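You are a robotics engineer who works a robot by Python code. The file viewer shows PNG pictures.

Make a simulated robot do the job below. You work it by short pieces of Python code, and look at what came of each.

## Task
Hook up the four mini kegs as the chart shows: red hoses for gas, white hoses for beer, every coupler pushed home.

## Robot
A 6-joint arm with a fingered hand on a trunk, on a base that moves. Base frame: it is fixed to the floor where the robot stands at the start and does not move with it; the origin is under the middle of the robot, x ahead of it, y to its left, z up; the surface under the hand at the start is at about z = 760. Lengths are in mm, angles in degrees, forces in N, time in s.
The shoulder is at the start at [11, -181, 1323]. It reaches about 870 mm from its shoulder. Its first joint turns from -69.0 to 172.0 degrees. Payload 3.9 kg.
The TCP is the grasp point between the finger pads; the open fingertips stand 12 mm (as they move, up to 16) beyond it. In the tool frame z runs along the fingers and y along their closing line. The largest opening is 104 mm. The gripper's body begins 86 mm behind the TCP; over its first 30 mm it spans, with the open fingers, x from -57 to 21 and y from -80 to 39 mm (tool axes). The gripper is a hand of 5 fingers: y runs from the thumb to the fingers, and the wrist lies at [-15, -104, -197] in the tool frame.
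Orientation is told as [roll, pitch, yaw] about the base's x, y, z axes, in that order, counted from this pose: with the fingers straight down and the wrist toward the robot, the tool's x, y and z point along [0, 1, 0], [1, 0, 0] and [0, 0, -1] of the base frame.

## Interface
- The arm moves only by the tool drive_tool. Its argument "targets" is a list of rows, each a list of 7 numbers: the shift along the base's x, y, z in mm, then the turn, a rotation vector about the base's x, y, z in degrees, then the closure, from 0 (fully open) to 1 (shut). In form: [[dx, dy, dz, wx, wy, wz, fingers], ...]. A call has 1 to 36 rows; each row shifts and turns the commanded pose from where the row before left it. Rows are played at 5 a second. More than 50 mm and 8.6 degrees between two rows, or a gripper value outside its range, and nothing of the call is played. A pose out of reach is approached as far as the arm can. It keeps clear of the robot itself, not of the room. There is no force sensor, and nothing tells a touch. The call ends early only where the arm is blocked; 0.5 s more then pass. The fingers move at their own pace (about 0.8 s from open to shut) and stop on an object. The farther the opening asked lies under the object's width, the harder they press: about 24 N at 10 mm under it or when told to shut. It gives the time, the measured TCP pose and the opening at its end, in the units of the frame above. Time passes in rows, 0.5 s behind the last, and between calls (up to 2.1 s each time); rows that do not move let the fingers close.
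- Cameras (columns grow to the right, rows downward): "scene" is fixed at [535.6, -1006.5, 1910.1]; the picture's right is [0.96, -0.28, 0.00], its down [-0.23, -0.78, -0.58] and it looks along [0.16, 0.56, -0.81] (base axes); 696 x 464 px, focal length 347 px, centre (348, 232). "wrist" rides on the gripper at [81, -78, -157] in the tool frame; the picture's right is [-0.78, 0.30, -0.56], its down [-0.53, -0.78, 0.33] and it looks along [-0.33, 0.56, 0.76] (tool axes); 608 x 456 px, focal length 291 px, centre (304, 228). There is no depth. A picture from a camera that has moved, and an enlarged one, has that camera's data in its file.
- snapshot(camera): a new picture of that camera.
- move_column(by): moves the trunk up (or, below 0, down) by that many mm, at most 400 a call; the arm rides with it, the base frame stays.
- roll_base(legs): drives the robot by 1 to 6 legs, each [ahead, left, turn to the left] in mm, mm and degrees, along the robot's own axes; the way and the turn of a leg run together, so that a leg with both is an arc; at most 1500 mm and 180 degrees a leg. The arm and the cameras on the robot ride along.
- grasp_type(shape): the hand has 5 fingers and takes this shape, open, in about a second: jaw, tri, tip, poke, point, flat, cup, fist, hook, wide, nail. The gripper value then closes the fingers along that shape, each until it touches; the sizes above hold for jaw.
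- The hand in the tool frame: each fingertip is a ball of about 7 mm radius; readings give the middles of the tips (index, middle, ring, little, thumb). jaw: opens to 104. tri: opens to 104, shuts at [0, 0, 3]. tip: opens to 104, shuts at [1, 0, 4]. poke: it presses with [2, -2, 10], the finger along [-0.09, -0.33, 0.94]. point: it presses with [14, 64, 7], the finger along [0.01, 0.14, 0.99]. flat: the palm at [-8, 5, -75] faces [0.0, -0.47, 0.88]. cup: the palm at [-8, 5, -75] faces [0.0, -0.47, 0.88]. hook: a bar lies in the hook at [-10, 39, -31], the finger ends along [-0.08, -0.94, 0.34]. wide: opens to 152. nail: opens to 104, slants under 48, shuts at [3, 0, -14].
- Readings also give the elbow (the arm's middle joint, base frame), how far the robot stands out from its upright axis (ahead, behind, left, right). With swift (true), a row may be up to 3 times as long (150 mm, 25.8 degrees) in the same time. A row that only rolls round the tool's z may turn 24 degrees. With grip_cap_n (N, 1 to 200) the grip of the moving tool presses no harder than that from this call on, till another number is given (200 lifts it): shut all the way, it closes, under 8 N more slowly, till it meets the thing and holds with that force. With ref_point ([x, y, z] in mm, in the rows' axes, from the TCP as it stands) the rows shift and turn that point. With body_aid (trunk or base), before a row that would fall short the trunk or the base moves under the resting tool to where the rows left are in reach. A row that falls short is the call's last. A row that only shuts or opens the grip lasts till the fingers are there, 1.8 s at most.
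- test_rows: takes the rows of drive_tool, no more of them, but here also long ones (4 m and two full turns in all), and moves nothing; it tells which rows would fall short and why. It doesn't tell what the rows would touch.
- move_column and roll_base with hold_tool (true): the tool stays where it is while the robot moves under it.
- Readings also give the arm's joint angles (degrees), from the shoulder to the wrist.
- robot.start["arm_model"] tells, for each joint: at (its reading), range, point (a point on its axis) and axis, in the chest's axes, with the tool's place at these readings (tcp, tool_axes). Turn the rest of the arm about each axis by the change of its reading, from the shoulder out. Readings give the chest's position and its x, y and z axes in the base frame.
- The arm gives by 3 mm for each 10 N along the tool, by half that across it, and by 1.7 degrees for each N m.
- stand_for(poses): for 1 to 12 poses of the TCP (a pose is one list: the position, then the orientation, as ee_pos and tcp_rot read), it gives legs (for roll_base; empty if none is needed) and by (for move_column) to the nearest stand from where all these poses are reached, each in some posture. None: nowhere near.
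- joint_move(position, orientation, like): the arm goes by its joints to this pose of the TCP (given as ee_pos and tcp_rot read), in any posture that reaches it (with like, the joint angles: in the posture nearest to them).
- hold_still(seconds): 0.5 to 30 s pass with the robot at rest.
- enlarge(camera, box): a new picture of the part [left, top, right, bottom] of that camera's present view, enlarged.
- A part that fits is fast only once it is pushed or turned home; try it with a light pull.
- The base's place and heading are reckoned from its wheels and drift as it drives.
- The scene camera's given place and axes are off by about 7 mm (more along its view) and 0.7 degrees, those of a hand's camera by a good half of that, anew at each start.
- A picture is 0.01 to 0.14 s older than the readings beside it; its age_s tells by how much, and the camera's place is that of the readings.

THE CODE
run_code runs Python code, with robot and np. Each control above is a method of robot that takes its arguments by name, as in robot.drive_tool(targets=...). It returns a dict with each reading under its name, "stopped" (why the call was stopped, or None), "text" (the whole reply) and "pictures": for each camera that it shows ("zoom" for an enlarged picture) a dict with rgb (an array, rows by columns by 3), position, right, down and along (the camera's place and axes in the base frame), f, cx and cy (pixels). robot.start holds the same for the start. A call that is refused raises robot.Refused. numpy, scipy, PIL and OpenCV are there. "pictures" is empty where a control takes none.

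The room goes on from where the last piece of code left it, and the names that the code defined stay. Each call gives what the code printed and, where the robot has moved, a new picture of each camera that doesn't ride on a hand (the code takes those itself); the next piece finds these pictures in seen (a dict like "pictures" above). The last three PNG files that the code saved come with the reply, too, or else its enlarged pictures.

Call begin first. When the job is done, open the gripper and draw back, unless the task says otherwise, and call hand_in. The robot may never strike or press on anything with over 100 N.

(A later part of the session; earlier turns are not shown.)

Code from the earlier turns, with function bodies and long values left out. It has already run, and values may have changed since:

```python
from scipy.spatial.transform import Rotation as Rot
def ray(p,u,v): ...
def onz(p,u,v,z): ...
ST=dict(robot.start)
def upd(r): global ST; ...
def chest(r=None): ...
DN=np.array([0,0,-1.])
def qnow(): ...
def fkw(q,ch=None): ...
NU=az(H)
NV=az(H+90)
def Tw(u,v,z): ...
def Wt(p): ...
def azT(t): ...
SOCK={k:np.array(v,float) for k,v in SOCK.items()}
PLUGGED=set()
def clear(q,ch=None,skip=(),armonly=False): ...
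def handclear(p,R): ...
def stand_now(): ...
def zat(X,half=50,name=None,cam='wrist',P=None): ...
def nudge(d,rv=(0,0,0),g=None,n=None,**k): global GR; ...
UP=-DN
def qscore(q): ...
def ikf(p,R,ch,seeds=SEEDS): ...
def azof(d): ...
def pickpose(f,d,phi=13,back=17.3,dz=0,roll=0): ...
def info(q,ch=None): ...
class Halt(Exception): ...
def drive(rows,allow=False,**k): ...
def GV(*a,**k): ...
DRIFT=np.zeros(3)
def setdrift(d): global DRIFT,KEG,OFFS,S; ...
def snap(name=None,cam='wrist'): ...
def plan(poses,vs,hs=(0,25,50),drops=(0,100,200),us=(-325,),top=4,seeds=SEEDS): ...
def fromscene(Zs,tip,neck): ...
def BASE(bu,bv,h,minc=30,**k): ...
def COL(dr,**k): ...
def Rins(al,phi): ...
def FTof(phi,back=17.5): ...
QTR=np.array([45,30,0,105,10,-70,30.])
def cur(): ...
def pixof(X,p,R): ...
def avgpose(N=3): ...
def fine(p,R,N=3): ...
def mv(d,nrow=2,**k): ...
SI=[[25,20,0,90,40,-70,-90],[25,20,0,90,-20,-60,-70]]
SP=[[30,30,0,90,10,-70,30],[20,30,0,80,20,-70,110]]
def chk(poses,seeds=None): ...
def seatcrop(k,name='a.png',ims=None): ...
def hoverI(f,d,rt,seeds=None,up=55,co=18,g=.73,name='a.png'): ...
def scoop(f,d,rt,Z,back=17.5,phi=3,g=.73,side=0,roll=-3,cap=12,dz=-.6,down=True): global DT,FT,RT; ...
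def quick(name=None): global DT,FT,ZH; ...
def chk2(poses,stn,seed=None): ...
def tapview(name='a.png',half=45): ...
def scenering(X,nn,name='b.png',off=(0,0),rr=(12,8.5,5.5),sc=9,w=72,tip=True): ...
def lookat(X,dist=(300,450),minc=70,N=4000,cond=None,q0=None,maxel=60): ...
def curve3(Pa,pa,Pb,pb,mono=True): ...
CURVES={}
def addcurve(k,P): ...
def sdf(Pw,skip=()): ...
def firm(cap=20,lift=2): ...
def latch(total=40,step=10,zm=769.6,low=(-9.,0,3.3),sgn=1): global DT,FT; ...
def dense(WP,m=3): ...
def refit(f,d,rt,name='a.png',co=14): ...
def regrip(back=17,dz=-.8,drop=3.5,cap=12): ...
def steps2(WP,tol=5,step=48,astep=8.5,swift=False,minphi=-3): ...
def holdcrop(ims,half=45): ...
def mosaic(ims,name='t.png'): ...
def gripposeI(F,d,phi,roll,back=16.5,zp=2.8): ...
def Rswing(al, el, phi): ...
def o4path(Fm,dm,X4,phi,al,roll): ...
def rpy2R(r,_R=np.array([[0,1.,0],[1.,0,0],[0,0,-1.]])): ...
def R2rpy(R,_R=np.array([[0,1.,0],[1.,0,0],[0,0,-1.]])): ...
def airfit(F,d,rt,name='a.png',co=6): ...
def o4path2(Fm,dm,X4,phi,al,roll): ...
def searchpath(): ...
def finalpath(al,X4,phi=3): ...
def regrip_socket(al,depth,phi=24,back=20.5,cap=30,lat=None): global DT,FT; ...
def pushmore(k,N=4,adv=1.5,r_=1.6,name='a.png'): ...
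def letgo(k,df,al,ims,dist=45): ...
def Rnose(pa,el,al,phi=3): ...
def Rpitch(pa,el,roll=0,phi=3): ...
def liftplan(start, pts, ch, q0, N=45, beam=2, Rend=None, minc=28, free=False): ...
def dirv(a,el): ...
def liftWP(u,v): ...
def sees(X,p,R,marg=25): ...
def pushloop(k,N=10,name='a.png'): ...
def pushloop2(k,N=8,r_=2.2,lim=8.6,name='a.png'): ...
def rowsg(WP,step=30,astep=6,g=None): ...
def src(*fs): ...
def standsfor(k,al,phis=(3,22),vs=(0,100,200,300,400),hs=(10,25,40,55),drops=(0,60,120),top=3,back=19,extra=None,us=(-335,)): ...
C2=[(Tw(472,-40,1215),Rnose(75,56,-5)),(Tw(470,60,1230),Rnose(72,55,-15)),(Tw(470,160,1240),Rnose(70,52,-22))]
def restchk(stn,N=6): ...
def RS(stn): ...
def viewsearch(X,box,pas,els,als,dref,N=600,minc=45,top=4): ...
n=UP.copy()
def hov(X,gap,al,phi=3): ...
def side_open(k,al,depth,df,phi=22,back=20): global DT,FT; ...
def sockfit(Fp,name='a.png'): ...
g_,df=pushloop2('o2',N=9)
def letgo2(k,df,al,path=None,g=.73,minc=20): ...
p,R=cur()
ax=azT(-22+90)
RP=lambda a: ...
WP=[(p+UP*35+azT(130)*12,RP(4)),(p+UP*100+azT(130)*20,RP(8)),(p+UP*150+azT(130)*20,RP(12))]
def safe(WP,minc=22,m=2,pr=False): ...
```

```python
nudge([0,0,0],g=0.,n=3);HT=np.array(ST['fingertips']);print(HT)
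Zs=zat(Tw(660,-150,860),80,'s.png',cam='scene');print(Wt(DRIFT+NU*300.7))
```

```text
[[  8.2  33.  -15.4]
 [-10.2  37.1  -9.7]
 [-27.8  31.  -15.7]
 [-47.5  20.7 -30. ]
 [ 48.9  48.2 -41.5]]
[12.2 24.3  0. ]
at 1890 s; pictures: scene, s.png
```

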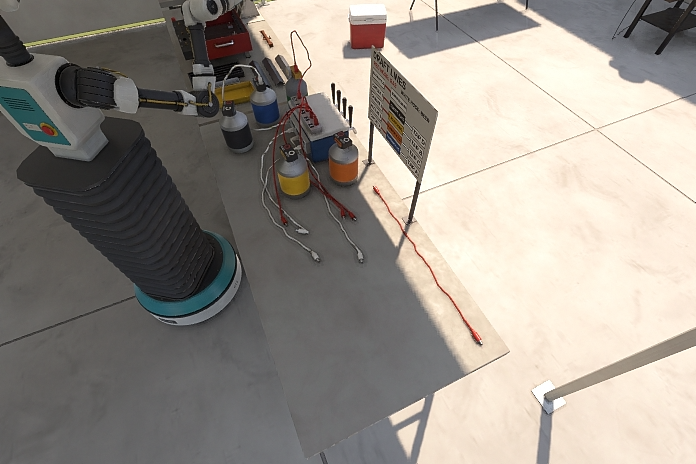

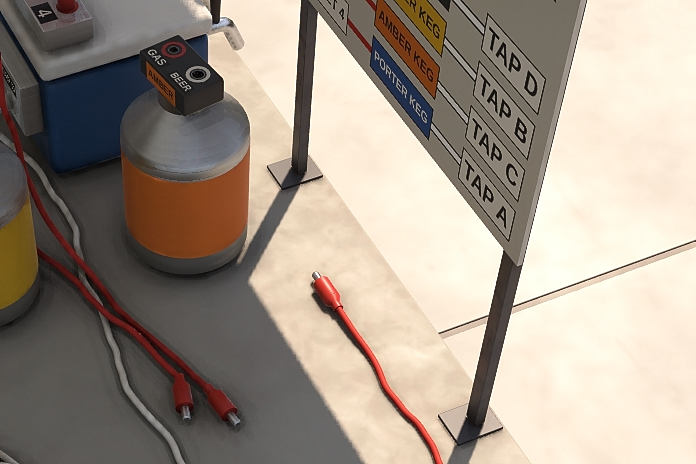

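```python
P1=onz(Zs,299,170,763);P2=onz(Zs,476,418,763);print(Wt(P1),Wt(P2))
o_,d_=ray(Zs,517,265);s_=(Wt(P2)[0]-10-Wt(o_)[0])/(d_@NU);print('board corner',Wt(o_+d_*s_))
f5,d5=fromscene(Zs,(315,273),(338,308))
def Rrake(al,t):
    x=azT(al+90);z=DN*np.cos(np.radians(t))+azT(al)*np.sin(np.radians(t));return np.array([x,np.cross(z,x),z]).T
MT=np.array([-10.4,39,-9.])
def rakepose(P_,al=20,t=22): R=Rrake(al,t);return P_-R@MT,R
c5=f5-d5*14;M0=c5+azT(10)*32;M0[2]=769.5;print(Wt(M0))
RK=[rakepose(M0+UP*45),rakepose(M0),rakepose(M0+azT(205)*75),rakepose(M0+azT(205)*150)]
for w in RK: print(Wt(w[0]).round(),handclear(*w),[Wt(w[0]+w[1]@h).round().tolist() for h in HT[[0,2,4]]])
o=plan(RK,(-500,-400,-300,-200),hs=(35,45,55,65),drops=(120,170,220,260),us=(-322,),seeds=SP,top=5)
```

```text
[706.4  38.5 763. ] [ 708.  -339.7  763. ]
board corner [ 698.  -358.   998.2]
scene plug [ 649.8 -123.2  769.3] 89.3 53
[ 681.1 -131.7  769.5]
[ 647. -133.  792.] [(-9, 'sign', 16), (38, 'table', 8), (43, 'kega', 12)] [[667.0, -117.0, 818.0], [678.0, -151.0, 818.0], [657.0, -77.0, 848.0]]
[ 647. -133.  747.] [(-9, 'sign', 16), (-7, 'table', 8), (43, 'kega', 12)] [[667.0, -117.0, 773.0], [678.0, -151.0, 773.0], [657.0, -77.0, 803.0]]
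[ 579. -165.  747.] [(-7, 'table', 8), (41, 'hr4', 7), (59, 'hr3', 7)] [[599.0, -149.0, 773.0], [610.0, -183.0, 773.0], [589.0, -109.0, 803.0]]
[ 511. -197.  747.] [(-7, 'table', 8), (18, 'hr4', 8), (32, 'hr3', 7)] [[531.0, -180.0, 773.0], [542.0, -215.0, 773.0], [521.0, -141.0, 803.0]]
at 1890 s; pictures: none, as the robot has not moved
```

```python
for al_,t_ in ((20,22),(20,32),(10,32),(30,30)):
    RK=[rakepose(M0+UP*45,al_,t_),rakepose(M0,al_,t_),rakepose(M0+azT(205)*75,al_,t_),rakepose(M0+azT(205)*150,al_,t_)]
    print(al_,t_,Wt(RK[1][0]+RK[1][1]@[-15,-104,-197]).round(),[h for h in handclear(*RK[1])])
    o=plan(RK,(-450,-375,-300,-225,-150),hs=(35,45,55,65),drops=(240,280,320,360),us=(-318,),seeds=SP+SI,top=3)
```

```text
20 22 [ 492. -205.  890.] [(-9, 'sign', 16), (-7, 'table', 8), (43, 'kega', 12)]
   (-0.2, 0, (19, 'table', 18), (-318, -150, 45, 280), [[71, 40, 40, 29, -43, -8], [71, 39, 32, 31, -36, -12], [38, 50, 72, 32, -43, 16], [0, 73, 91, 23, -29, 60]])
   (-30.0, 18, (-35, 'table', 18), (-318, -225, 45, 320), [[78, 35, 46, 18, -50, 0], [75, 34, 43, 19, -44, 0], [49, 43, 77, 23, -54, 18], [23, 61, 98, 26, -50, 44]])
   (-37.3, 11, (-46, 'table', 18), (-318, -150, 35, 320), [[84, 28, 39, 20, -48, -9], [82, 27, 36, 22, -43, -10], [57, 35, 73, 25, -55, 5], [37, 47, 95, 29, -56, 22]])
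20 32 [ 475. -212.  853.] [(-21, 'table', 8), (-3, 'sign', 16), (48, 'hr4', 0)]
   (-14.0, 5, (-11, 'table', 9), (-318, -300, 55, 280), [[64, 39, 40, 12, -28, 13], [66, 37, 30, 12, -19, 11], [35, 45, 69, 5, -32, 40], [8, 59, 89, -4, -35, 72]])
   (-14.7, -1, (-12, 'table', 15), (-318, -150, 45, 280), [[60, 42, 48, 31, -31, -3], [60, 40, 41, 35, -25, -9], [31, 49, 72, 23, -28, 25], [-1, 68, 86, -8, -20, 84]])
   (-17.3, 6, (-16, 'table', 18), (-318, -225, 45, 280), [[68, 33, 41, 18, -29, 1], [69, 31, 31, 21, -21, -4], [41, 38, 69, 13, -33, 23], [19, 49, 89, 6, -35, 47]])
10 32 [ 464. -175.  853.] [(-21, 'table', 8), (-1, 'sign', 14), (24, 'kega', 12)]
   (-17.3, 11, (-16, 'table', 9), (-318, -150, 45, 280), [[60, 37, 47, 6, -31, 21], [60, 35, 39, 4, -23, 22], [34, 44, 71, 3, -34, 42], [7, 59, 90, -5, -36, 74]])
   (-20.7, -5, (-21, 'table', 9), (-318, -300, 55, 280), [[67, 35, 34, -14, -28, 38], [69, 34, 20, -28, -17, 51], [39, 40, 66, -11, -39, 52], [17, 50, 88, -10, -48, 68]])
   (-30.7, -1, (-36, 'table', 18), (-318, -225, 45, 280), [[69, 29, 36, -8, -28, 27], [71, 28, 24, -17, -17, 35], [44, 33, 67, -7, -37, 39], [24, 42, 89, -7, -45, 52]])
30 30 [ 495. -245.  861.] [(-18, 'table', 8), (-10, 'sign', 16), (63, 'hr4', 12)]
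   (-26.0, 0, (-29, 'table', 18), (-318, -225, 45, 320), [[72, 40, 50, 39, -43, -15], [70, 39, 46, 42, -37, -19], [42, 49, 78, 38, -39, 8], [9, 71, 95, 21, -24, 55]])
   (-31.3, 6, (-37, 'table', 18), (-318, -375, 55, 320), [[79, 37, 38, 25, -36, -7], [78, 36, 31, 28, -29, -11], [47, 44, 72, 22, -40, 18], [22, 58, 94, 16, -40, 47]])
   (-31.3, 11, (-37, 'table', 18), (-318, -150, 35, 320), [[80, 32, 42, 42, -44, -28], [79, 32, 36, 46, -39, -33], [52, 41, 74, 44, -44, -8], [29, 55, 94, 42, -37, 14]])
at 1890 s; pictures: none, as the robot has not moved
```

```python
SH={}
for sh,gs in (('flat',(0,.15,.3,.45)),('cup',(0,.2,.4)),('point',(0,))):
    GR=0.;r=upd(robot.grasp_type(shape=sh))
    for g in gs:
        nudge([0,0,0],g=g,n=3);SH[sh,g]=np.array(ST['fingertips']);print(sh,g,ST['fingertips'])
W=snap('w.png')
```

```text
flat 0 [[11.3, 95.9, -23.7], [-9.8, 106.4, -19.8], [-34.0, 98.2, -24.1], [-54.6, 74.7, -35.8], [39.9, 56.4, -47.1]]
flat 0.15 [[11.3, 95.9, -23.7], [-9.8, 106.4, -19.8], [-34.0, 98.2, -24.1], [-54.6, 74.7, -35.8], [39.9, 56.4, -47.1]]
flat 0.3 [[11.3, 95.9, -23.7], [-9.8, 106.4, -19.8], [-34.0, 98.2, -24.1], [-54.6, 74.7, -35.8], [39.9, 56.4, -47.1]]
flat 0.45 [[11.3, 95.9, -23.7], [-9.8, 106.4, -19.8], [-34.0, 98.2, -24.1], [-54.6, 74.7, -35.8], [39.9, 56.4, -47.1]]
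cup 0 [[18.4, 98.5, -27.3], [-8.8, 109.7, -24.1], [-38.7, 100.6, -28.0], [-64.1, 76.7, -39.7], [54.0, 40.0, -35.1]]
cup 0.2 [[17.9, 92.0, -19.6], [-8.9, 104.3, -14.9], [-38.0, 94.9, -21.3], [-63.1, 70.8, -31.7], [53.4, 40.3, -34.6]]
cup 0.4 [[18.2, 86.8, -16.0], [-9.2, 96.7, -9.8], [-36.2, 89.6, -14.7], [-62.2, 68.2, -28.3], [53.4, 39.4, -34.5]]
point 0 [[13.6, 62.4, 0.0], [-10.1, -7.1, -57.2], [-25.5, -9.8, -62.1], [-36.8, -10.5, -67.6], [17.8, 31.6, -27.0]]
at 1917 s; pictures: scene, w.png
```

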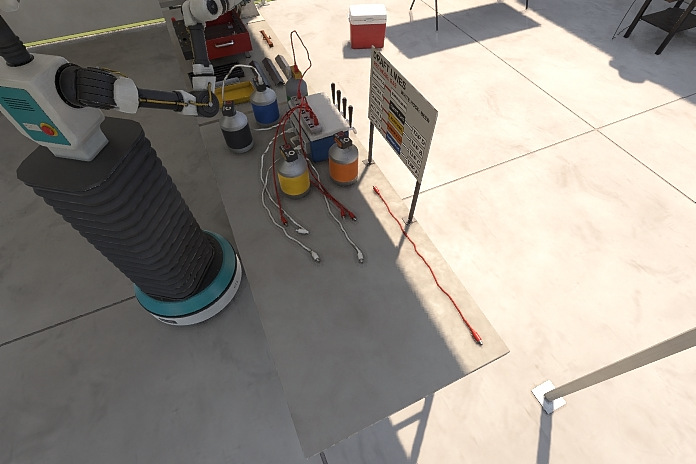

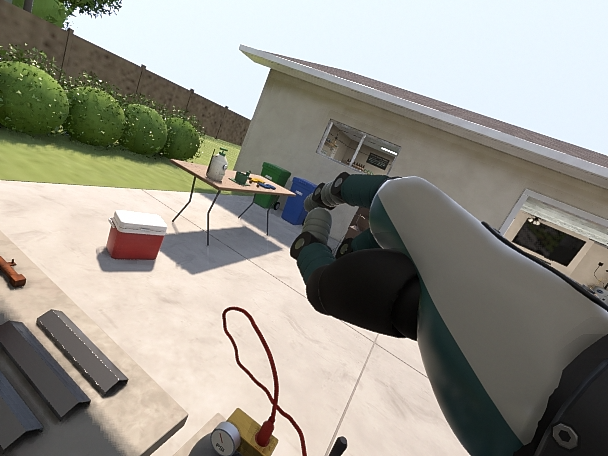

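```python
GR=0.;r=upd(robot.grasp_type(shape='cup'))
for g in (.6,.8,1.):
    nudge([0,0,0],g=g,n=3);SH['cup',g]=np.array(ST['fingertips']);print(g,ST['fingertips'])
for key,t_ in ((('cup',1.),12),(('cup',.6),10),(('point',0),22)):
    HT=SH[key];MT=HT[1 if key[0]=='cup' else 0]
    RK=[rakepose(M0+UP*45,18,t_),rakepose(M0,18,t_),rakepose(M0+azT(205)*75,18,t_),rakepose(M0+azT(205)*140,18,t_)]
    print(key,t_,Wt(RK[1][0]+RK[1][1]@[-15,-104,-197]).round(),[Wt(RK[1][0]+RK[1][1]@h).round().tolist() for h in HT],handclear(*RK[1]))
    o=plan(RK,(-375,-300,-225,-150),hs=(40,48,56,65),drops=(230,260,290),us=(-320,),seeds=SP+SI,top=3)
```

```text
0.6 [[17.8, 81.0, -10.6], [-9.3, 89.5, -5.3], [-35.9, 82.4, -8.1], [-60.6, 61.8, -25.8], [52.8, 40.9, -34.8]]
0.8 [[15.3, 69.9, -3.9], [-9.2, 76.1, 3.4], [-33.8, 70.3, -3.3], [-58.0, 50.2, -19.1], [52.8, 40.9, -34.8]]
1.0 [[9.6, 28.6, -0.5], [-9.3, 30.9, 6.6], [-29.1, 25.6, 1.4], [-49.0, 13.6, -17.6], [52.8, 40.9, -34.8]]
('cup', 1.0) 12 [ 517. -191.  941.] [[672.0, -115.0, 776.0], [681.0, -132.0, 770.0], [681.0, -152.0, 773.0], [673.0, -176.0, 790.0], [663.0, -72.0, 812.0]] [(-20, 'sign', 16), (19, 'kega', 12), (23, 'table', 8)]
('cup', 0.6) 10 [ 470. -206.  925.] [[664.0, -109.0, 773.0], [681.0, -132.0, 770.0], [682.0, -159.0, 771.0], [668.0, -190.0, 785.0], [612.0, -89.0, 790.0]] [(4, 'table', 8), (31, 'sign', 16), (59, 'kega', 12)]
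   (12.0, 17, (28, 'table', 18), (-320, -225, 48, 260), [[66, 37, 47, 18, -58, 6], [64, 36, 42, 18, -52, 5], [37, 46, 77, 26, -61, 23], [13, 61, 97, 31, -57, 44]])
   (11.4, 11, (37, 'table', 18), (-320, -300, 56, 260), [[65, 41, 46, 16, -57, 12], [63, 39, 40, 16, -51, 12], [34, 50, 77, 24, -60, 32], [6, 68, 97, 29, -55, 59]])
   (10.0, 13, (25, 'table', 18), (-320, -150, 40, 260), [[70, 33, 44, 20, -58, -2], [69, 32, 38, 21, -51, -4], [42, 42, 75, 28, -61, 13], [21, 55, 94, 34, -59, 30]])
('point', 0) 22 [ 473. -229.  890.] [[681.0, -132.0, 770.0], [607.0, -181.0, 796.0], [607.0, -197.0, 800.0], [608.0, -208.0, 805.0], [643.0, -140.0, 783.0]] [(-8, 'table', 8), (8, 'sign', 16), (72, 'kega', 12)]
   (10.1, 10, (30, 'table', 9), (-320, -300, 56, 260), [[61, 42, 43, 16, -40, 13], [61, 40, 35, 16, -32, 12], [29, 50, 72, 16, -43, 38], [1, 67, 90, 11, -40, 70]])
   (9.3, 11, (24, 'table', 18), (-320, -225, 48, 260), [[63, 39, 44, 21, -41, 4], [63, 37, 36, 21, -34, 2], [34, 47, 73, 21, -43, 26], [9, 60, 90, 17, -40, 52]])
   (4.3, 4, (21, 'table', 18), (-320, -150, 40, 260), [[69, 35, 39, 25, -41, -7], [70, 33, 29, 28, -33, -12], [40, 42, 70, 27, -43, 12], [18, 54, 88, 26, -40, 33]])
at 1922 s; pictures: scene
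```

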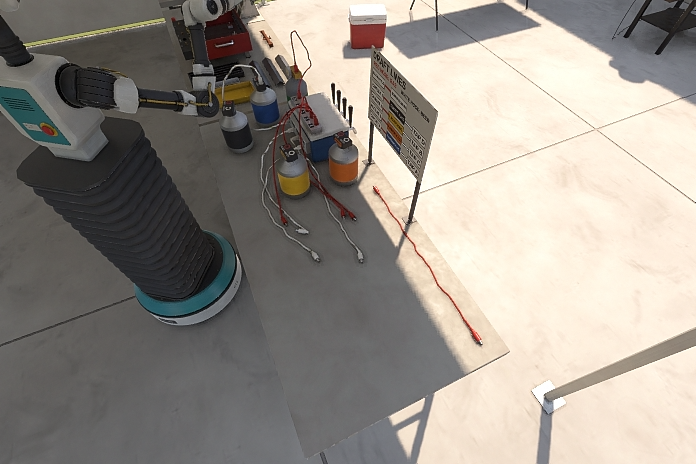

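```python
GR=0.;r=upd(robot.grasp_type(shape='tri'));nudge([0,0,0],g=.72,n=2)
BASE(-325,-260,52);COL(255);print(stand_now())
Rv=Rrake(10,12);pv=Tw(560,-190,880);q1=ikf(pv,Rv,chest(),SP);print(info(q1),sees(f5,pv,Rv),pixof(f5,pv,Rv))
GV(pv,Rv,q1=q1)
f5,d5,Z=refit(f5+NU*15,d5,4.0,'a.png',co=26)
```

```text
stand (-323, -272, 52.2, 0.0) None
stand (-323, -272, 52.2, 255.0) None
(-323, -272, 52.2, 255.0)
q[56, 46, 0, 71, 16, -74, 24] T[560, -190, 880] det -0.83 d[-8, 93, -37] z[20, 4, -98] cl(70, 'sign', 14) True (array([218.5, 224.8]), np.float64(306.3587324542278))
t 1938.0 pos [880.4, -65.1, 879.8] rot [0.3, -12.2, 18.4] gap 26.9 q [56.1, 45.2, 0.0, 71.1, 15.2, -74.2, 24.1] base [16.7, -272.1, 60.4] stop None
plug [ 664.9 -120.   769.3] 92.7 score 0.68 tool [ 46.9  87.  131.9]
at 1938 s; pictures: scene, a.png
```

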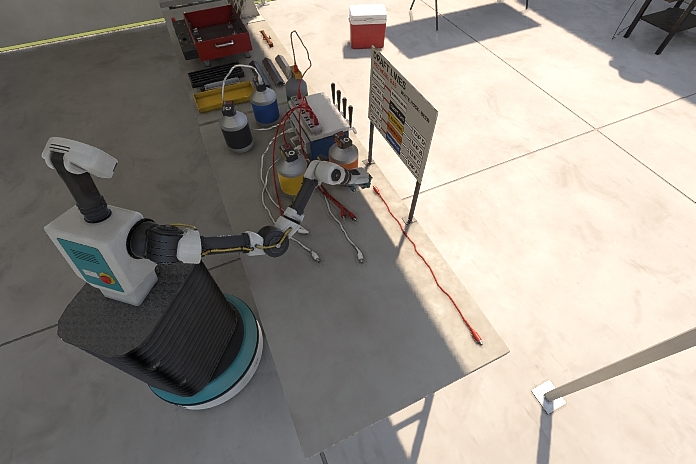

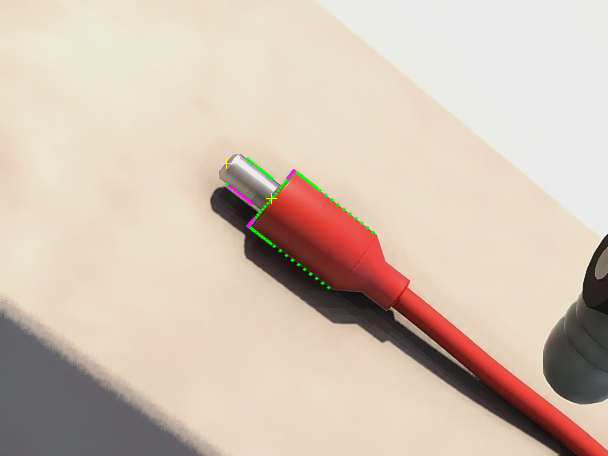

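```python
setdrift(DRIFT+NU*15.1+NV*3.2)
BASE(-303,-262,52.2,hold_tool=True);f5,d5,Z=refit(f5,d5,4.0,'a.png',co=10)
GR=0.;r=upd(robot.grasp_type(shape='cup'));nudge([0,0,0],g=.68,n=3);HT=np.array(ST['fingertips']);print(HT);MT=HT[1]
c5=f5-d5*16;M0=c5+azT(5)*34;M0[2]=769.8
RK=[rakepose(M0+UP*40,14,12),rakepose(M0,14,12),rakepose(M0+azT(195)*60,16,11),rakepose(M0+azT(200)*130,20,10)]
chk(RK);print([[Wt(w[0]+w[1]@h).round().tolist() for h in HT] for w in RK[1::2]])
```

```text
stand (-301, -261, 52.1, 254.0) None
plug [ 666.3 -120.1  769.3] 92.7 score 0.67 tool [ 46.6  87.7 133.7]
[[ 16.6  75.4  -7.8]
 [ -8.2  83.9  -1. ]
 [-35.6  76.8  -6.6]
 [-60.1  57.2 -21.7]
 [ 52.2  40.6 -36.1]]
   (array([ 65.,  37.,   0.,  43.,  11., -53.,  14.]), 18, (72, 'kega', 15), [(25, 'sign', 14), (45, 'table', 8)])
   (array([ 64.,  36.,   0.,  38.,  10., -47.,  14.]), 13, (72, 'kega', 15), [(5, 'table', 8), (25, 'sign', 14)])
   (array([ 42.,  43.,   0.,  69.,  18., -59.,  25.]), 44, (36, 'table', 18), [(7, 'table', 8), (38, 'hr4', 8)])
   (array([ 17.,  59.,   0.,  92.,  30., -58.,  41.]), 31, (63, 'table', 18), [(10, 'table', 8), (33, 'hr3', 8)])
[[[685.0, -111.0, 775.0], [701.0, -133.0, 770.0], [700.0, -162.0, 774.0], [684.0, -191.0, 784.0], [638.0, -87.0, 795.0]], [[561.0, -158.0, 775.0], [579.0, -178.0, 770.0], [581.0, -206.0, 774.0], [568.0, -237.0, 786.0], [512.0, -138.0, 797.0]]]
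at 1943 s; pictures: scene, a.png
```

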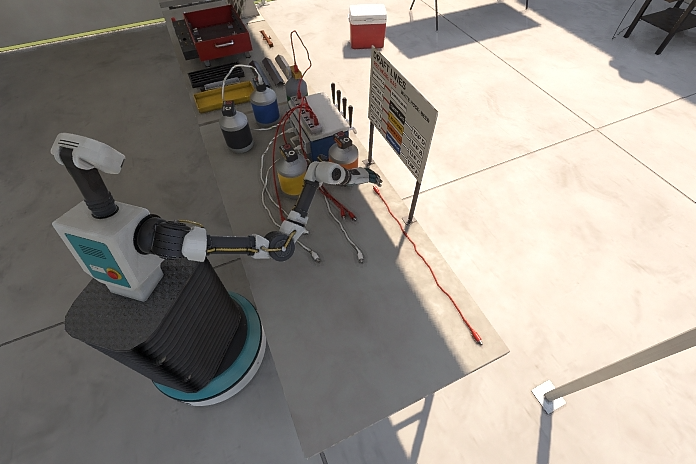

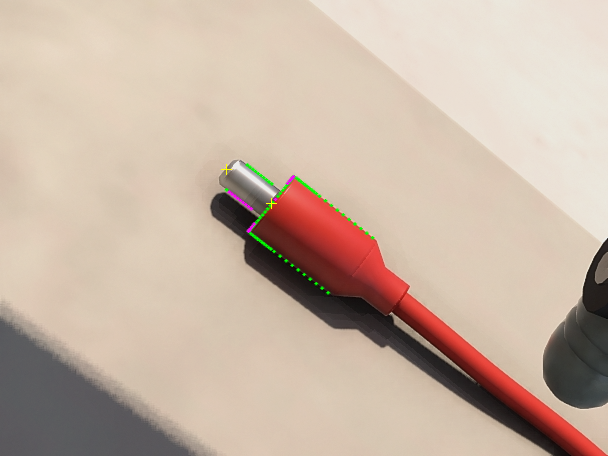

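```python
safe([(RK[0][0]+UP*25,RK[0][1]),RK[0],RK[1]])
drive(rowsg([(RK[0][0]+UP*25,RK[0][1]),RK[0],(RK[1][0]+UP*8,RK[1][1])],step=20));fine(*RK[1],N=3)
p,R=avgpose(3);print([Wt(p+R@h).round(1).tolist() for h in np.array(ST['fingertips'])])
Z=zat(f5,90,'w.png');Zs=zat(f5,58,'s.png',cam='scene')
```

```text
path: arm (72, 'kega', 15) hand (5, 'table', 8) score 12
  fine [-1.  -0.8 -7.5] [0.3 0.1 0.2]
[[685.1, -110.0, 774.0], [701.4, -132.2, 770.5], [699.6, -160.2, 773.0], [684.0, -189.5, 783.6], [637.5, -85.5, 794.4]]
at 1950 s; pictures: scene, w.png, s.png
```

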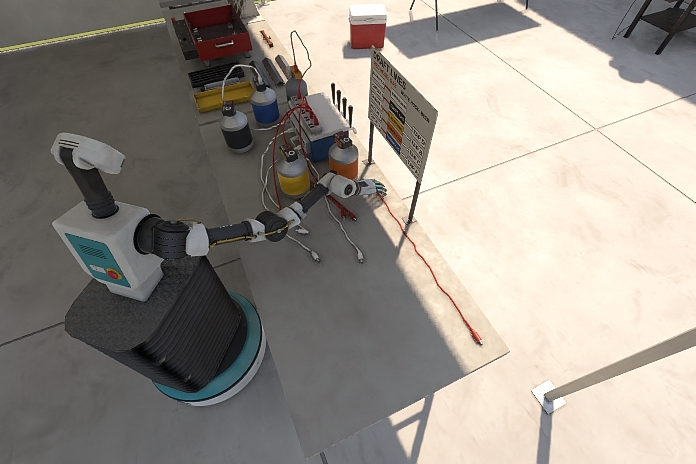

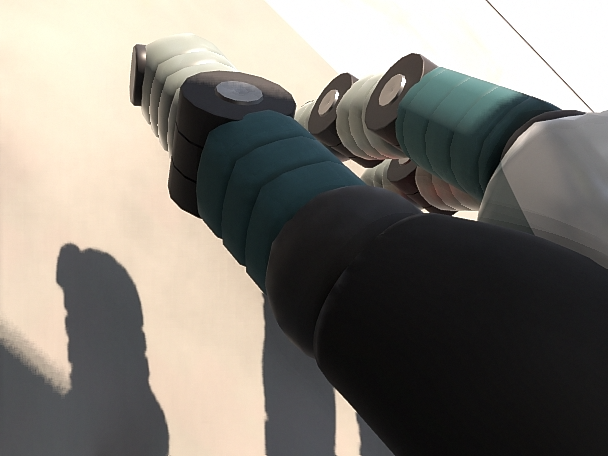

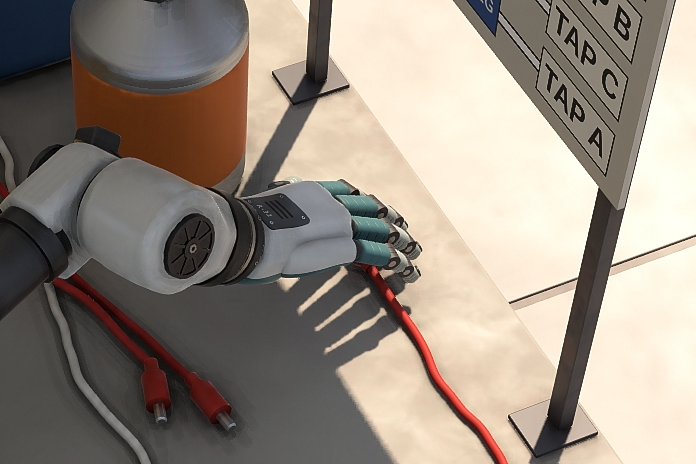

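```python
WPk=[rakepose(M0+azT(192)*55,14,11),rakepose(M0+azT(195)*112,14,10)];safe(WPk)
drive(rowsg(WPk,step=9));p,R=cur();print([Wt(p+R@h).round(1).tolist() for h in np.array(ST['fingertips'])])
Zs=zat(f5-NU*80,58,'s.png',cam='scene')
```

```text
path: arm (26, 'table', 18) hand (6, 'table', 8) score 30
[[576.9, -140.8, 775.2], [592.9, -163.1, 771.4], [590.9, -191.1, 774.4], [575.5, -220.1, 785.9], [530.4, -115.6, 797.1]]
at 1954 s; pictures: scene, s.png
```

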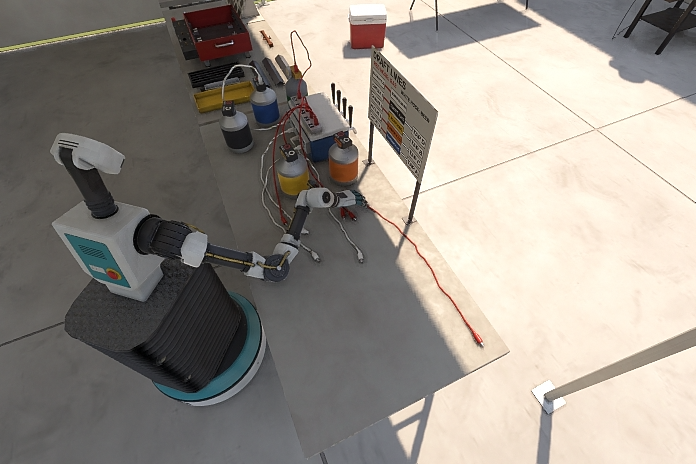

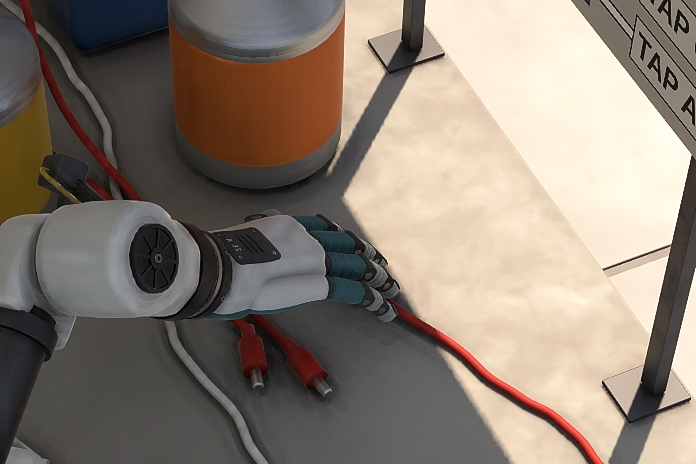

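```python
p,R=cur();WPk=[(p+NU*4+UP*20,R),(p+UP*100,Rrake(14,8))];safe(WPk);drive(rowsg(WPk,step=20))
GR=0.;r=upd(robot.grasp_type(shape='tri'));nudge([0,0,0],g=.72,n=2)
Zs=zat(Tw(570,-200,770),58,'s.png',cam='scene');Z=zat(Tw(570,-180,770),100,'w.png')
```

```text
path: arm (31, 'table', 18) hand (20, 'table', 8) score 32
at 1958 s; pictures: scene, s.png, w.png
```

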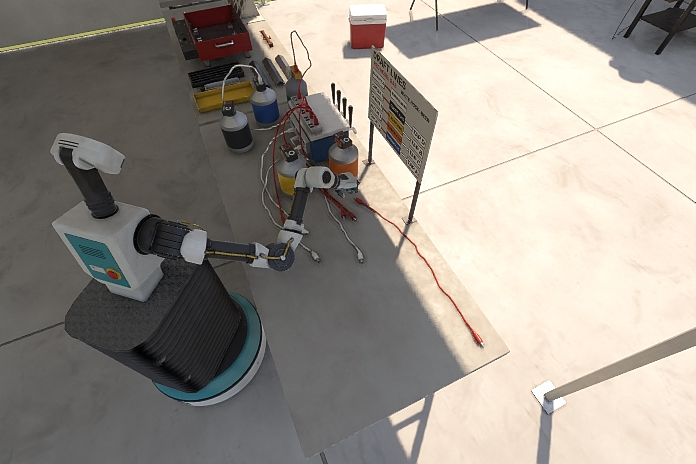

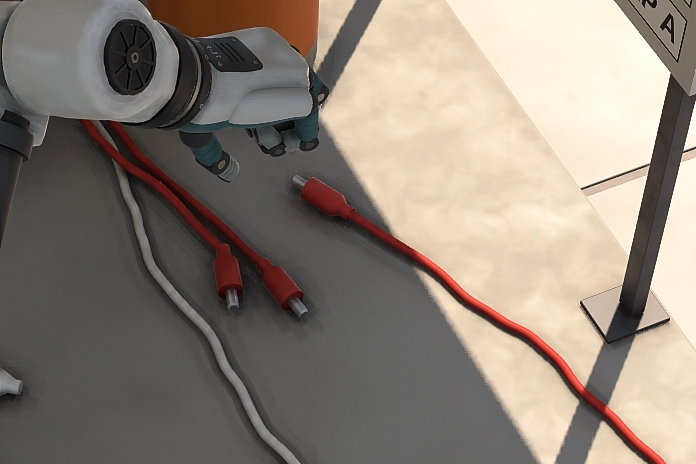

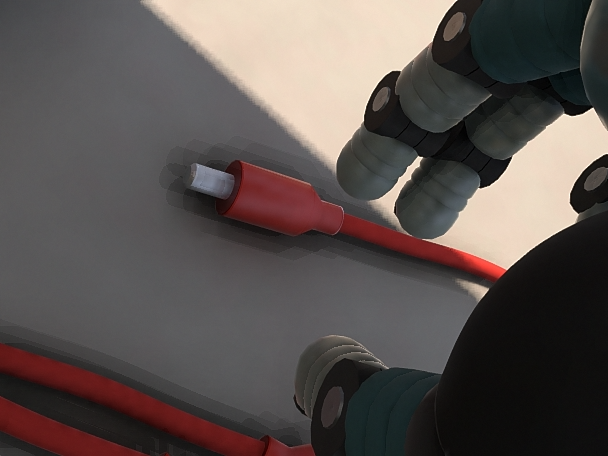

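```python
f,d=fromscene(Z,(190,175),(342,222));f,d,Z=refit(f,d,4.0,'a.png',co=6)
pp,Rp=pickpose(f,d,3,17.5,-1,-3);print(handclear(pp,Rp))
pa=azof(d)
LW=[(pp+UP*28-d*6,Rpitch(pa-2,13,-3)),(pp+UP*72-d*15,Rpitch(pa-8,31,-5)),(Tw(555,-195,920),Rpitch(pa-20,48,-4)),(Tw(535,-185,1010),Rpitch(92,57,-8)),(Tw(505,-160,1120),Rnose(92,59,25)),(Tw(488,-110,1170),Rnose(90,58,10))]
chk([(pp+UP*55,Rp),(pp,Rp)]+LW)
```

```text
scene plug [ 565.3 -152.5  769.3] 118.6 56
plug [ 564.7 -151.6  769.3] 118.6 score 0.72 tool [ 9.  43.1 94.2]
[(32, 'table', 8), (57, 'sign', 16), (63, 'hr4', 8)]
   (array([ 62.,  46.,   0.,  57.,  34., -73.,  -0.]), 32, (105, 'table', 18), [(57, 'sign', 16), (80, 'kega', 15)])
   (array([ 57.,  45.,   0.,  54.,  35., -66.,  -1.]), 29, (86, 'table', 18), [(32, 'table', 8), (57, 'sign', 16)])
   (array([ 62.,  49.,   0.,  49.,  48., -68.,  -1.]), 24, (113, 'table', 18), [(50, 'sign', 16), (59, 'table', 8)])
   (array([ 59.,  56.,   0.,  50.,  66., -65.,   9.]), 25, (127, 'table', 18), [(47, 'sign', 16), (87, 'table', 11)])
   (array([ 26.,  79.,   0.,  75.,  94., -41.,  41.]), 6, (178, 'table', 18), [(78, 'sign', 14), (144, 'table', 11)])
   None
at 1958 s; pictures: a.png
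```

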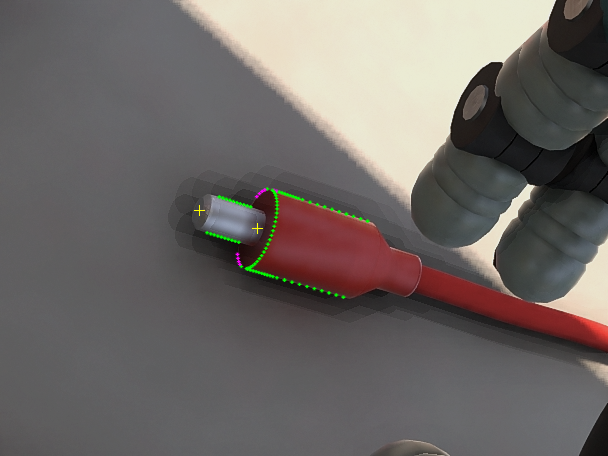

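```python
LW=[(pp+UP*28-d*6,Rpitch(pa-4,13,-3)),(pp+UP*72-d*15,Rpitch(pa-14,31,-5)),(Tw(562,-195,920),Rpitch(92,48,-4)),(Tw(538,-185,1010),Rpitch(84,57,-6)),(Tw(508,-160,1120),Rnose(86,59,24)),(Tw(488,-110,1170),Rnose(86,58,10))]
o=plan([(pp+UP*55,Rp),(pp,Rp)]+LW,(-340,-300,-260,-220,-180),hs=(36,41,46,52),drops=(200,225,250),us=(-305,),seeds=SP,top=5)
```

```text
(15.1, 15, (37, 'table', 18), (-305, -260, 46, 250), [[71, 35, 48, 26, -71, -6], [67, 34, 44, 27, -64, -7], [71, 38, 40, 38, -66, -4], [64, 45, 51, 53, -64, 15], [46, 57, 75, 63, -54, 49], [38, 66, 92, 53, -49, 81], [55, 25, 91, -49, -63, 106], [66, 13, 78, -76, -63, 113]])
   (12.6, 13, (37, 'kegl', 15), (-305, -340, 52, 250), [[74, 35, 43, 21, -68, -2], [70, 34, 39, 22, -61, -3], [73, 38, 38, 34, -63, 1], [62, 45, 52, 49, -61, 21], [44, 57, 76, 57, -53, 57], [39, 63, 92, 44, -52, 87], [58, 23, 84, -57, -64, 110], [70, 13, 68, -82, -66, 119]])
   (10.7, 11, (32, 'table', 18), (-305, -180, 41, 250), [[71, 36, 48, 30, -72, -11], [67, 35, 45, 32, -65, -13], [74, 39, 36, 42, -67, -12], [68, 45, 45, 57, -66, 6], [49, 58, 70, 71, -57, 39], [38, 69, 90, 64, -46, 73], [51, 30, 97, -41, -62, 105], [62, 15, 86, -68, -61, 108]])
   (9.1, 9, (33, 'table', 18), (-305, -220, 41, 250), [[74, 32, 45, 25, -71, -10], [71, 31, 41, 27, -64, -11], [76, 35, 34, 37, -65, -9], [69, 41, 46, 52, -65, 9], [53, 52, 71, 63, -59, 42], [46, 58, 90, 54, -55, 72], [55, 22, 92, -48, -60, 104], [65, 10, 80, -74, -60, 111]])
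   (8.7, 9, (38, 'kegl', 15), (-305, -300, 46, 250), [[76, 30, 41, 20, -68, -5], [73, 30, 37, 22, -61, -7], [77, 34, 34, 33, -63, -4], [67, 40, 49, 47, -63, 16], [51, 50, 74, 55, -57, 50], [48, 54, 90, 44, -57, 77], [59, 19, 86, -56, -61, 107], [69, 9, 71, -82, -63, 117]])
at 1958 s; pictures: none, as the robot has not moved
```

```python
BASE(-304,-258,46,hold_tool=True)
f,d,Z=hoverI(f,d,4.0,co=12)
scoop(f,d,4.0,Z,g=.74,dz=-2,back=17.8)
```

```text
stand (-302, -257, 46.2, 254.0) None
q[72, 36, 0, 46, 26, -71, -7] T[577, -175, 826] det -0.76 d[-44, 84, -33] z[2, 7, -100] cl(53, 'sign', 16)
t 1962.2 pos [894.4, -49.5, 825.3] rot [2.9, -2.9, 36.7] gap 29.8 q [71.4, 36.0, 0.0, 48.5, 26.1, -72.0, -6.1] base [34.8, -254.7, 54.4] stop None
plug [ 561.6 -150.5  769.3] 118.5 score 0.69 tool [24.9 -4.6 57.5]
plug [ 562.2 -149.9  769.3] 118.5 score 0.67 tool [16.6 -0.   5.8]
  fine [-0.2  0.1 -3.4] [ 0.1 -0.  -0.1]
z 773.4 want 771.1069143020794
gaps [16.3, 15.9, 16.0, 16.0, 16.0]
t1970.4 quick F [16.4  1.4  4.8] phi 4.7 yaw 0.3 pinch [0.  1.3 3.5] score 0.7 gap 16.0
at 1970 s; pictures: scene, a.png, b.png
```

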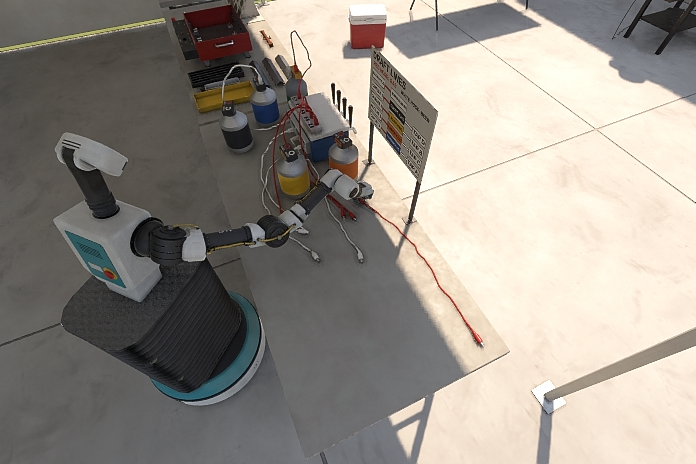

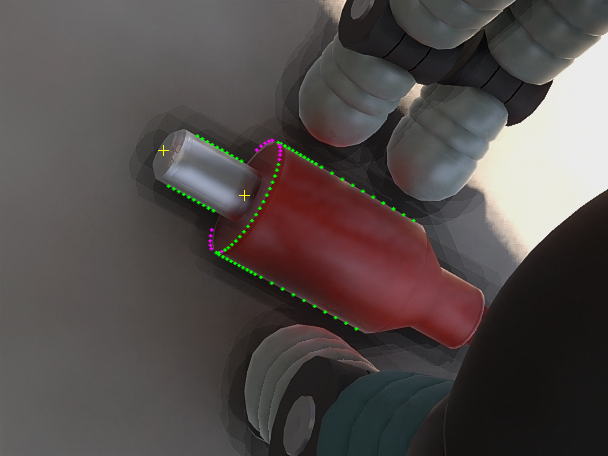

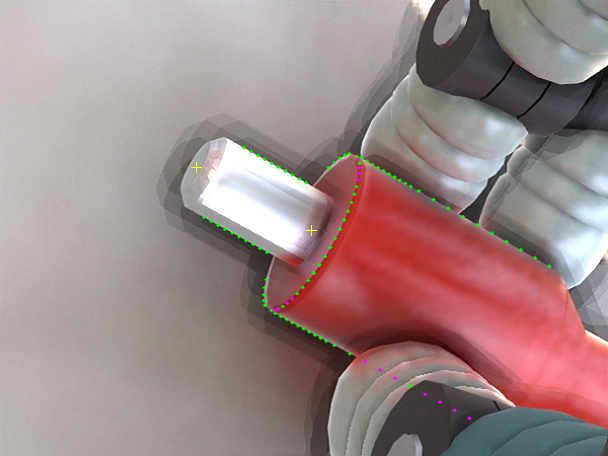

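```python
firm(20)
```

```text
gap 16.0 -> 12.9 [8.6, 14.1, 3.9] [-9.1, 13.7, 3.8] [0.8, -12.5, 2.0]
t1972.1 quick F [16.4  1.6  4.6] phi 3.4 yaw 1.2 pinch [0.  1.3 3.7] score 0.68 gap 12.9
at 1972 s; pictures: scene, b.png
```

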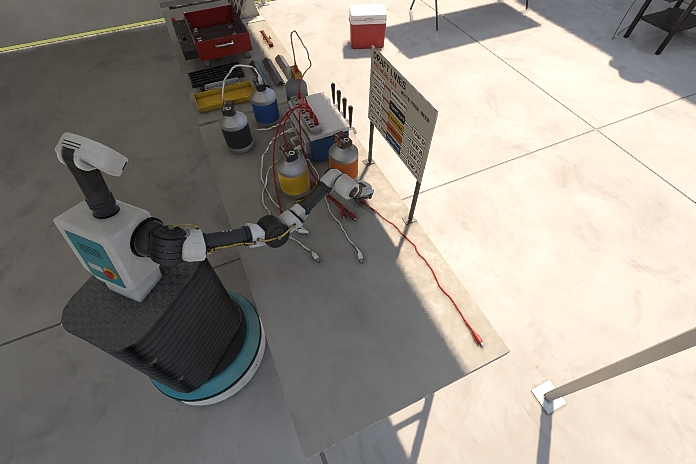

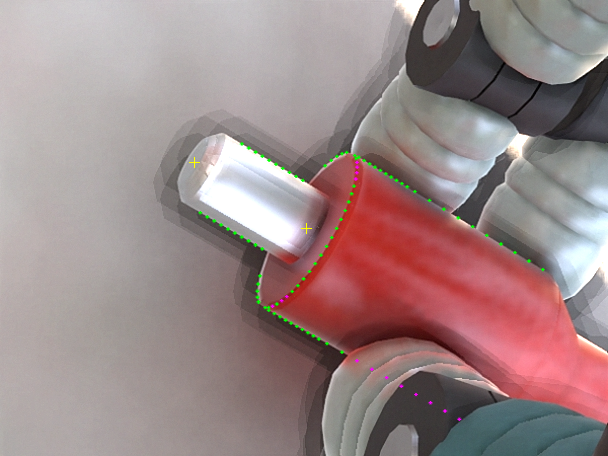

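```python
pp=cur()[0];pa=118
LW=[(pp+UP*22-d*6,Rpitch(pa-3,13,-3)),(pp+UP*66-d*15,Rpitch(pa-12,31,-5)),(Tw(562,-195,920),Rpitch(95,48,-4)),(Tw(540,-185,1010),Rpitch(87,57,-6)),(Tw(510,-160,1120),Rnose(90,59,26)),(Tw(490,-110,1170),Rnose(90,58,12))]
safe(LW);ok=steps2(LW,minphi=-5)
```

```text
path: arm (32, 'table', 18) hand (48, 'table', 8) score 18
t1972.9 quick F [16.2  2.3  6. ] phi 3.6 yaw 0.8 pinch [0.  2.1 5. ] score 0.64 gap 12.5
t1974.0 quick F [16.1  2.3  5.7] phi 4.5 yaw 1.9 pinch [0.  1.8 4.4] score 0.7 gap 13.3
t1975.1 quick F [15.9  2.5  5.9] phi 4.6 yaw 1.9 pinch [0.  1.9 4.6] score 0.72 gap 13.3
t1976.0 quick F [15.7  2.6  5.8] phi 5.4 yaw 2.4 pinch [0.  2.  4.4] score 0.69 gap 13.4
t1978.1 quick F [15.6  2.   5.4] phi 5.0 yaw 2.0 pinch [0.  1.5 4.1] score 0.66 gap 11.6
t1979.2 quick F [15.   2.2  5.6] phi 2.9 yaw 1.2 pinch [0.  1.9 4.9] score 0.7 gap 11.6
at 1979 s; pictures: scene, t.png
```

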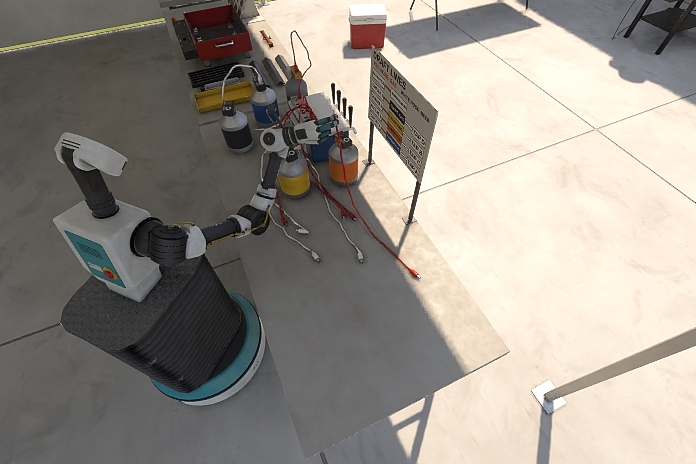

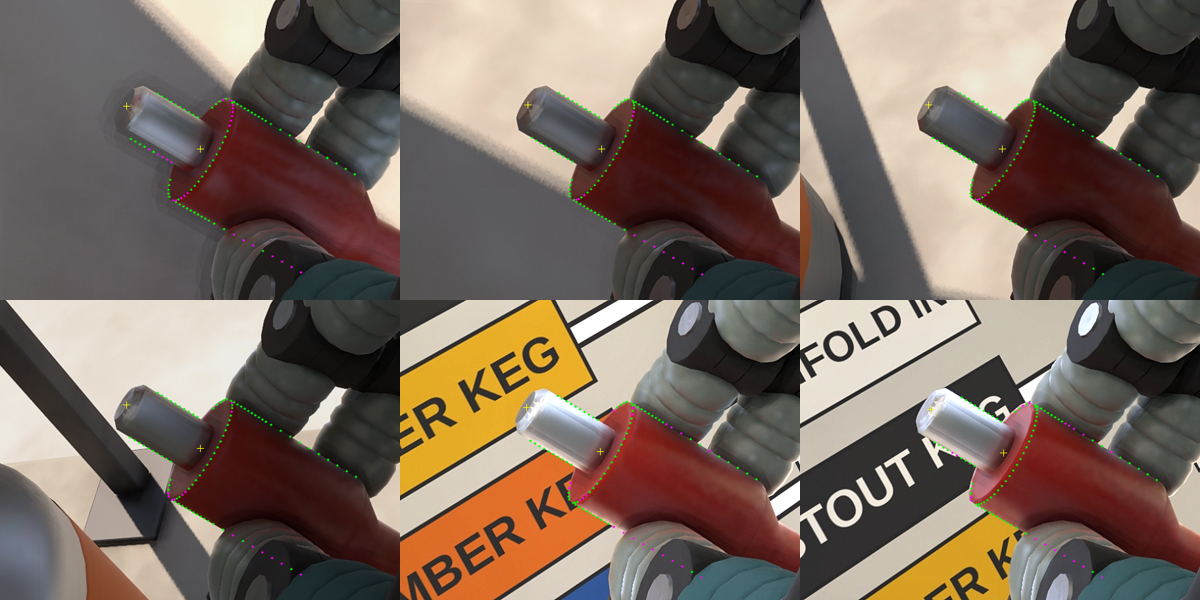

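```python
setdrift(NU*12+NV*26)
X1=SOCK['o1'];print(Wt(X1))
def rollpath(X,al):
    o=Wt(X)-[502,288,0];T_=lambda u,v,z:Tw(u+o[0],v+o[1],z)
    return [(T_(425,265,1130),Rswing(al+30,40,3)),(T_(445,278,1125),Rswing(al+24,10,3)),(T_(462,284,1110),Rswing(al+18,-20,3)),(T_(482,288,1075),Rswing(al+10,-52,3)),(T_(492,288,1045),Rswing(al+6,-72,3)),hov(X,55,al+3),hov(X,30,al)]
for al in (-12,-4):
    Rr=Rins(al,22);reg=(X1-Rr@FTof(22,20),Rr);ins=hov(X1,6,al);print(al,handclear(*ins),handclear(*reg))
    P_=rollpath(X1,al);C3=[(Tw(458,315,1275),Rnose(88,59,-8))]
    o=plan(C3+P_+[ins,reg],(150,200,250,300,350,400),hs=(25,33,41,49,57),drops=(0,60,120),us=(-330,),seeds=[qnow()]+SP,top=4)
```

```text
[503.7 343.5 945.4]
-12 [(6, 'man', 15), (14, 'plIN', 9), (24, 'box', 15)] [(13, 'plIN', 9), (20, 'man', 9), (29, 'plo2', 8)]
   (4.7, 7, (17, 'hr2', 15), (-330, 250, 57, 120), [[42, 38, 78, -75, -77, 132], [-1, 57, 93, -66, -71, 153], [-2, 60, 85, -79, -62, 140], [-7, 68, 82, -83, -53, 124], [-8, 71, 81, -79, -39, 95], [-6, 68, 81, -69, -28, 65], [1, 58, 84, -39, -24, 12], [4, 52, 81, -43, -25, 9], [4, 50, 77, -51, -22, 16], [6, 55, 89, 0, -34, -17]])
   (4.0, 8, (16, 'hr2', 15), (-330, 200, 57, 120), [[49, 30, 70, -84, -75, 133], [11, 44, 88, -76, -62, 146], [11, 49, 81, -89, -53, 135], [8, 55, 79, -94, -43, 118], [8, 57, 78, -87, -28, 85], [10, 52, 78, -66, -20, 43], [14, 45, 82, -29, -25, -16], [15, 41, 78, -38, -25, -10], [15, 40, 74, -47, -22, -1], [19, 43, 85, 0, -39, -32]])
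   (2.7, 5, (14, 'hr2', 15), (-330, 150, 57, 120), [[56, 24, 60, -92, -75, 137], [21, 35, 82, -84, -57, 144], [21, 40, 76, -97, -48, 133], [19, 46, 74, -103, -36, 115], [19, 47, 74, -94, -22, 79], [21, 41, 74, -63, -17, 27], [24, 35, 78, -28, -25, -29], [25, 33, 72, -40, -24, -18], [24, 32, 68, -49, -21, -8], [28, 34, 79, -4, -40, -40]])
   (2.3, 2, (22, 'hr2', 15), (-330, 300, 49, 120), [[45, 32, 78, -78, -71, 131], [5, 49, 92, -73, -60, 153], [6, 54, 83, -89, -51, 143], [4, 60, 80, -98, -42, 129], [4, 62, 79, -98, -26, 102], [6, 59, 78, -85, -15, 70], [11, 47, 85, -24, -18, -17], [12, 44, 81, -34, -18, -10], [12, 43, 76, -48, -14, 3], [15, 46, 89, 9, -35, -38]])
-4 [(8, 'man', 9), (17, 'hr2', 1), (21, 'plIN', 9)] [(19, 'man', 8), (19, 'plIN', 9), (23, 'plo2', 8)]
   (-4.1, -4, (26, 'kegs', 9), (-330, 300, 41, 120), [[52, 19, 71, -88, -65, 134], [15, 39, 87, -86, -40, 159], [18, 45, 79, -112, -35, 161], [20, 50, 76, -133, -27, 158], [21, 54, 79, -160, -11, 156], [21, 38, 89, 24, -8, -60], [23, 36, 88, 24, -21, -77], [23, 32, 85, 15, -18, -72], [22, 31, 82, 14, -14, -73], [28, 35, 86, 29, -38, -71]])
   (-4.3, -4, (4, 'hr3', 15), (-330, 150, 57, 120), [[56, 24, 60, -92, -75, 137], [16, 40, 85, -81, -53, 150], [17, 45, 77, -98, -44, 143], [16, 52, 74, -109, -34, 131], [16, 54, 73, -111, -18, 106], [18, 51, 72, -95, -8, 70], [21, 39, 80, -14, -19, -37], [21, 37, 75, -28, -17, -25], [21, 36, 69, -43, -12, -10], [25, 39, 82, 10, -36, -48]])
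   (-4.7, -5, (16, 'hr3', 15), (-330, 150, 49, 120), [[62, 13, 51, -100, -73, 142], [26, 27, 79, -94, -42, 151], [28, 33, 72, -115, -35, 149], [28, 39, 71, -132, -25, 141], [30, 42, 73, -148, -7, 130], [31, 27, 76, -12, -7, -38], [32, 25, 78, 2, -21, -68], [32, 23, 72, -13, -17, -56], [32, 22, 68, -20, -12, -48], [37, 25, 76, 10, -38, -64]])
   (-6.0, -2, (1, 'hr3', 15), (-330, 250, 57, 60), [[36, 36, 73, -78, -79, 140], [-6, 53, 85, -77, -63, 169], [-3, 56, 75, -95, -57, 159], [-4, 61, 71, -106, -49, 145], [-4, 64, 70, -112, -34, 123], [-3, 64, 70, -112, -22, 106], [0, 61, 69, -104, -10, 80], [2, 55, 66, -101, -11, 71], [4, 54, 63, -114, -11, 82], [4, 50, 80, 5, -19, -29]])
at 1979 s; pictures: none, as the robot has not moved
```

```python
al=-13;Rr=Rins(al,22);reg=(X1-Rr@FTof(22,20),Rr);ins=hov(X1,6,al);P_=rollpath(X1,al)
P_[:4]=[(w[0]+UP*12,Rswing(a_,e_,3)) for w,a_,e_ in zip(P_[:4],(8,4,0,-6),(40,10,-20,-52))]
out_=(reg[0]-azT(al)*40+UP*18,Rr)
o=plan(C3+P_+[ins,reg,out_],(220,250,280,310),hs=(52,57,62),drops=(100,130,160),us=(-330,),seeds=[qnow()]+SP,top=5)
print([handclear(*w)[0] for w in P_])
```

```text
(7.3, 8, (21, 'kegs', 16), (-330, 220, 52, 160), [[57, 26, 71, -85, -71, 128], [26, 35, 90, -78, -62, 130], [23, 42, 85, -86, -50, 117], [19, 50, 85, -86, -37, 99], [19, 50, 84, -70, -23, 57], [19, 46, 86, -41, -20, 10], [22, 41, 90, -14, -31, -36], [23, 37, 86, -23, -30, -31], [21, 36, 83, -29, -26, -25], [27, 40, 90, 5, -46, -42], [24, 39, 100, 2, -54, -39]])
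   (6.0, 7, (19, 'hr2', 15), (-330, 280, 52, 130), [[46, 34, 78, -77, -73, 130], [12, 45, 92, -72, -68, 139], [9, 52, 86, -82, -57, 127], [4, 60, 84, -84, -46, 112], [2, 64, 83, -78, -31, 83], [3, 62, 82, -70, -21, 58], [8, 52, 86, -28, -23, -8], [10, 47, 83, -35, -23, -6], [10, 46, 79, -44, -20, 2], [13, 50, 90, 5, -37, -30], [8, 53, 101, 2, -43, -22]])
   (5.9, 6, (20, 'hr2', 15), (-330, 250, 57, 130), [[44, 38, 78, -75, -77, 130], [9, 49, 92, -69, -74, 139], [5, 56, 87, -76, -64, 126], [-3, 66, 85, -76, -55, 111], [-7, 71, 85, -69, -41, 83], [-6, 69, 83, -64, -30, 62], [1, 60, 86, -36, -27, 9], [4, 53, 83, -39, -28, 6], [5, 51, 79, -47, -25, 12], [6, 56, 90, 0, -36, -16], [0, 61, 100, -3, -43, -6]])
   (5.3, 8, (18, 'hr2', 15), (-330, 220, 57, 100), [[44, 33, 71, -82, -76, 136], [14, 40, 84, -80, -69, 141], [12, 46, 79, -89, -58, 128], [7, 53, 79, -91, -46, 111], [6, 56, 78, -84, -31, 79], [6, 54, 76, -74, -21, 54], [10, 46, 79, -38, -22, -4], [12, 42, 75, -47, -23, 1], [12, 41, 70, -57, -20, 12], [15, 44, 83, -3, -35, -28], [10, 44, 94, -5, -43, -24]])
   (5.3, 5, (18, 'hr2', 15), (-330, 220, 57, 160), [[53, 34, 75, -79, -75, 126], [18, 46, 93, -70, -71, 132], [13, 53, 89, -76, -60, 119], [6, 63, 88, -74, -50, 102], [3, 67, 87, -64, -37, 70], [3, 65, 87, -52, -28, 42], [10, 56, 91, -23, -31, -10], [12, 50, 88, -28, -32, -10], [11, 48, 84, -34, -29, -6], [15, 53, 93, 4, -43, -25], [11, 55, 102, 2, -50, -19]])
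[(29, 'kegs', 0), (48, 'kegs', 0), (77, 'kegs', 12), (71, 'hr2', 1), (50, 'plo2', 8), (25, 'plIN', 9), (14, 'plIN', 9)]
at 1979 s; pictures: none, as the robot has not moved
```

```python
setdrift(NU*22+NV*26)
RS((-324,10,45,150));quick()
C2=[(Tw(474,-45,1215),Rnose(92,58,2)),(Tw(470,45,1232),Rnose(92,58,-4)),(Tw(466,140,1240),Rnose(90,58,-8))]
safe(C2);ok=steps2(C2,minphi=-5);Zs=zat(Tw(480,-150,850),100,'s.png',cam='scene')
```

```text
no ik at [-324.   10.   46.  150.]
Traceback (most recent call last):
  File "code491", line 2, in <module>
    RS((-324,10,45,150));quick()
    ~~^^^^^^^^^^^^^^^^^^
  File "code452", line 15, in RS
    if not restchk(stn): raise Halt('restand path')
                         ^^^^^^^^^^^^^^^^^^^^^^^^^^
Halt: restand path
at 1979 s; pictures: none, as the robot has not moved
```

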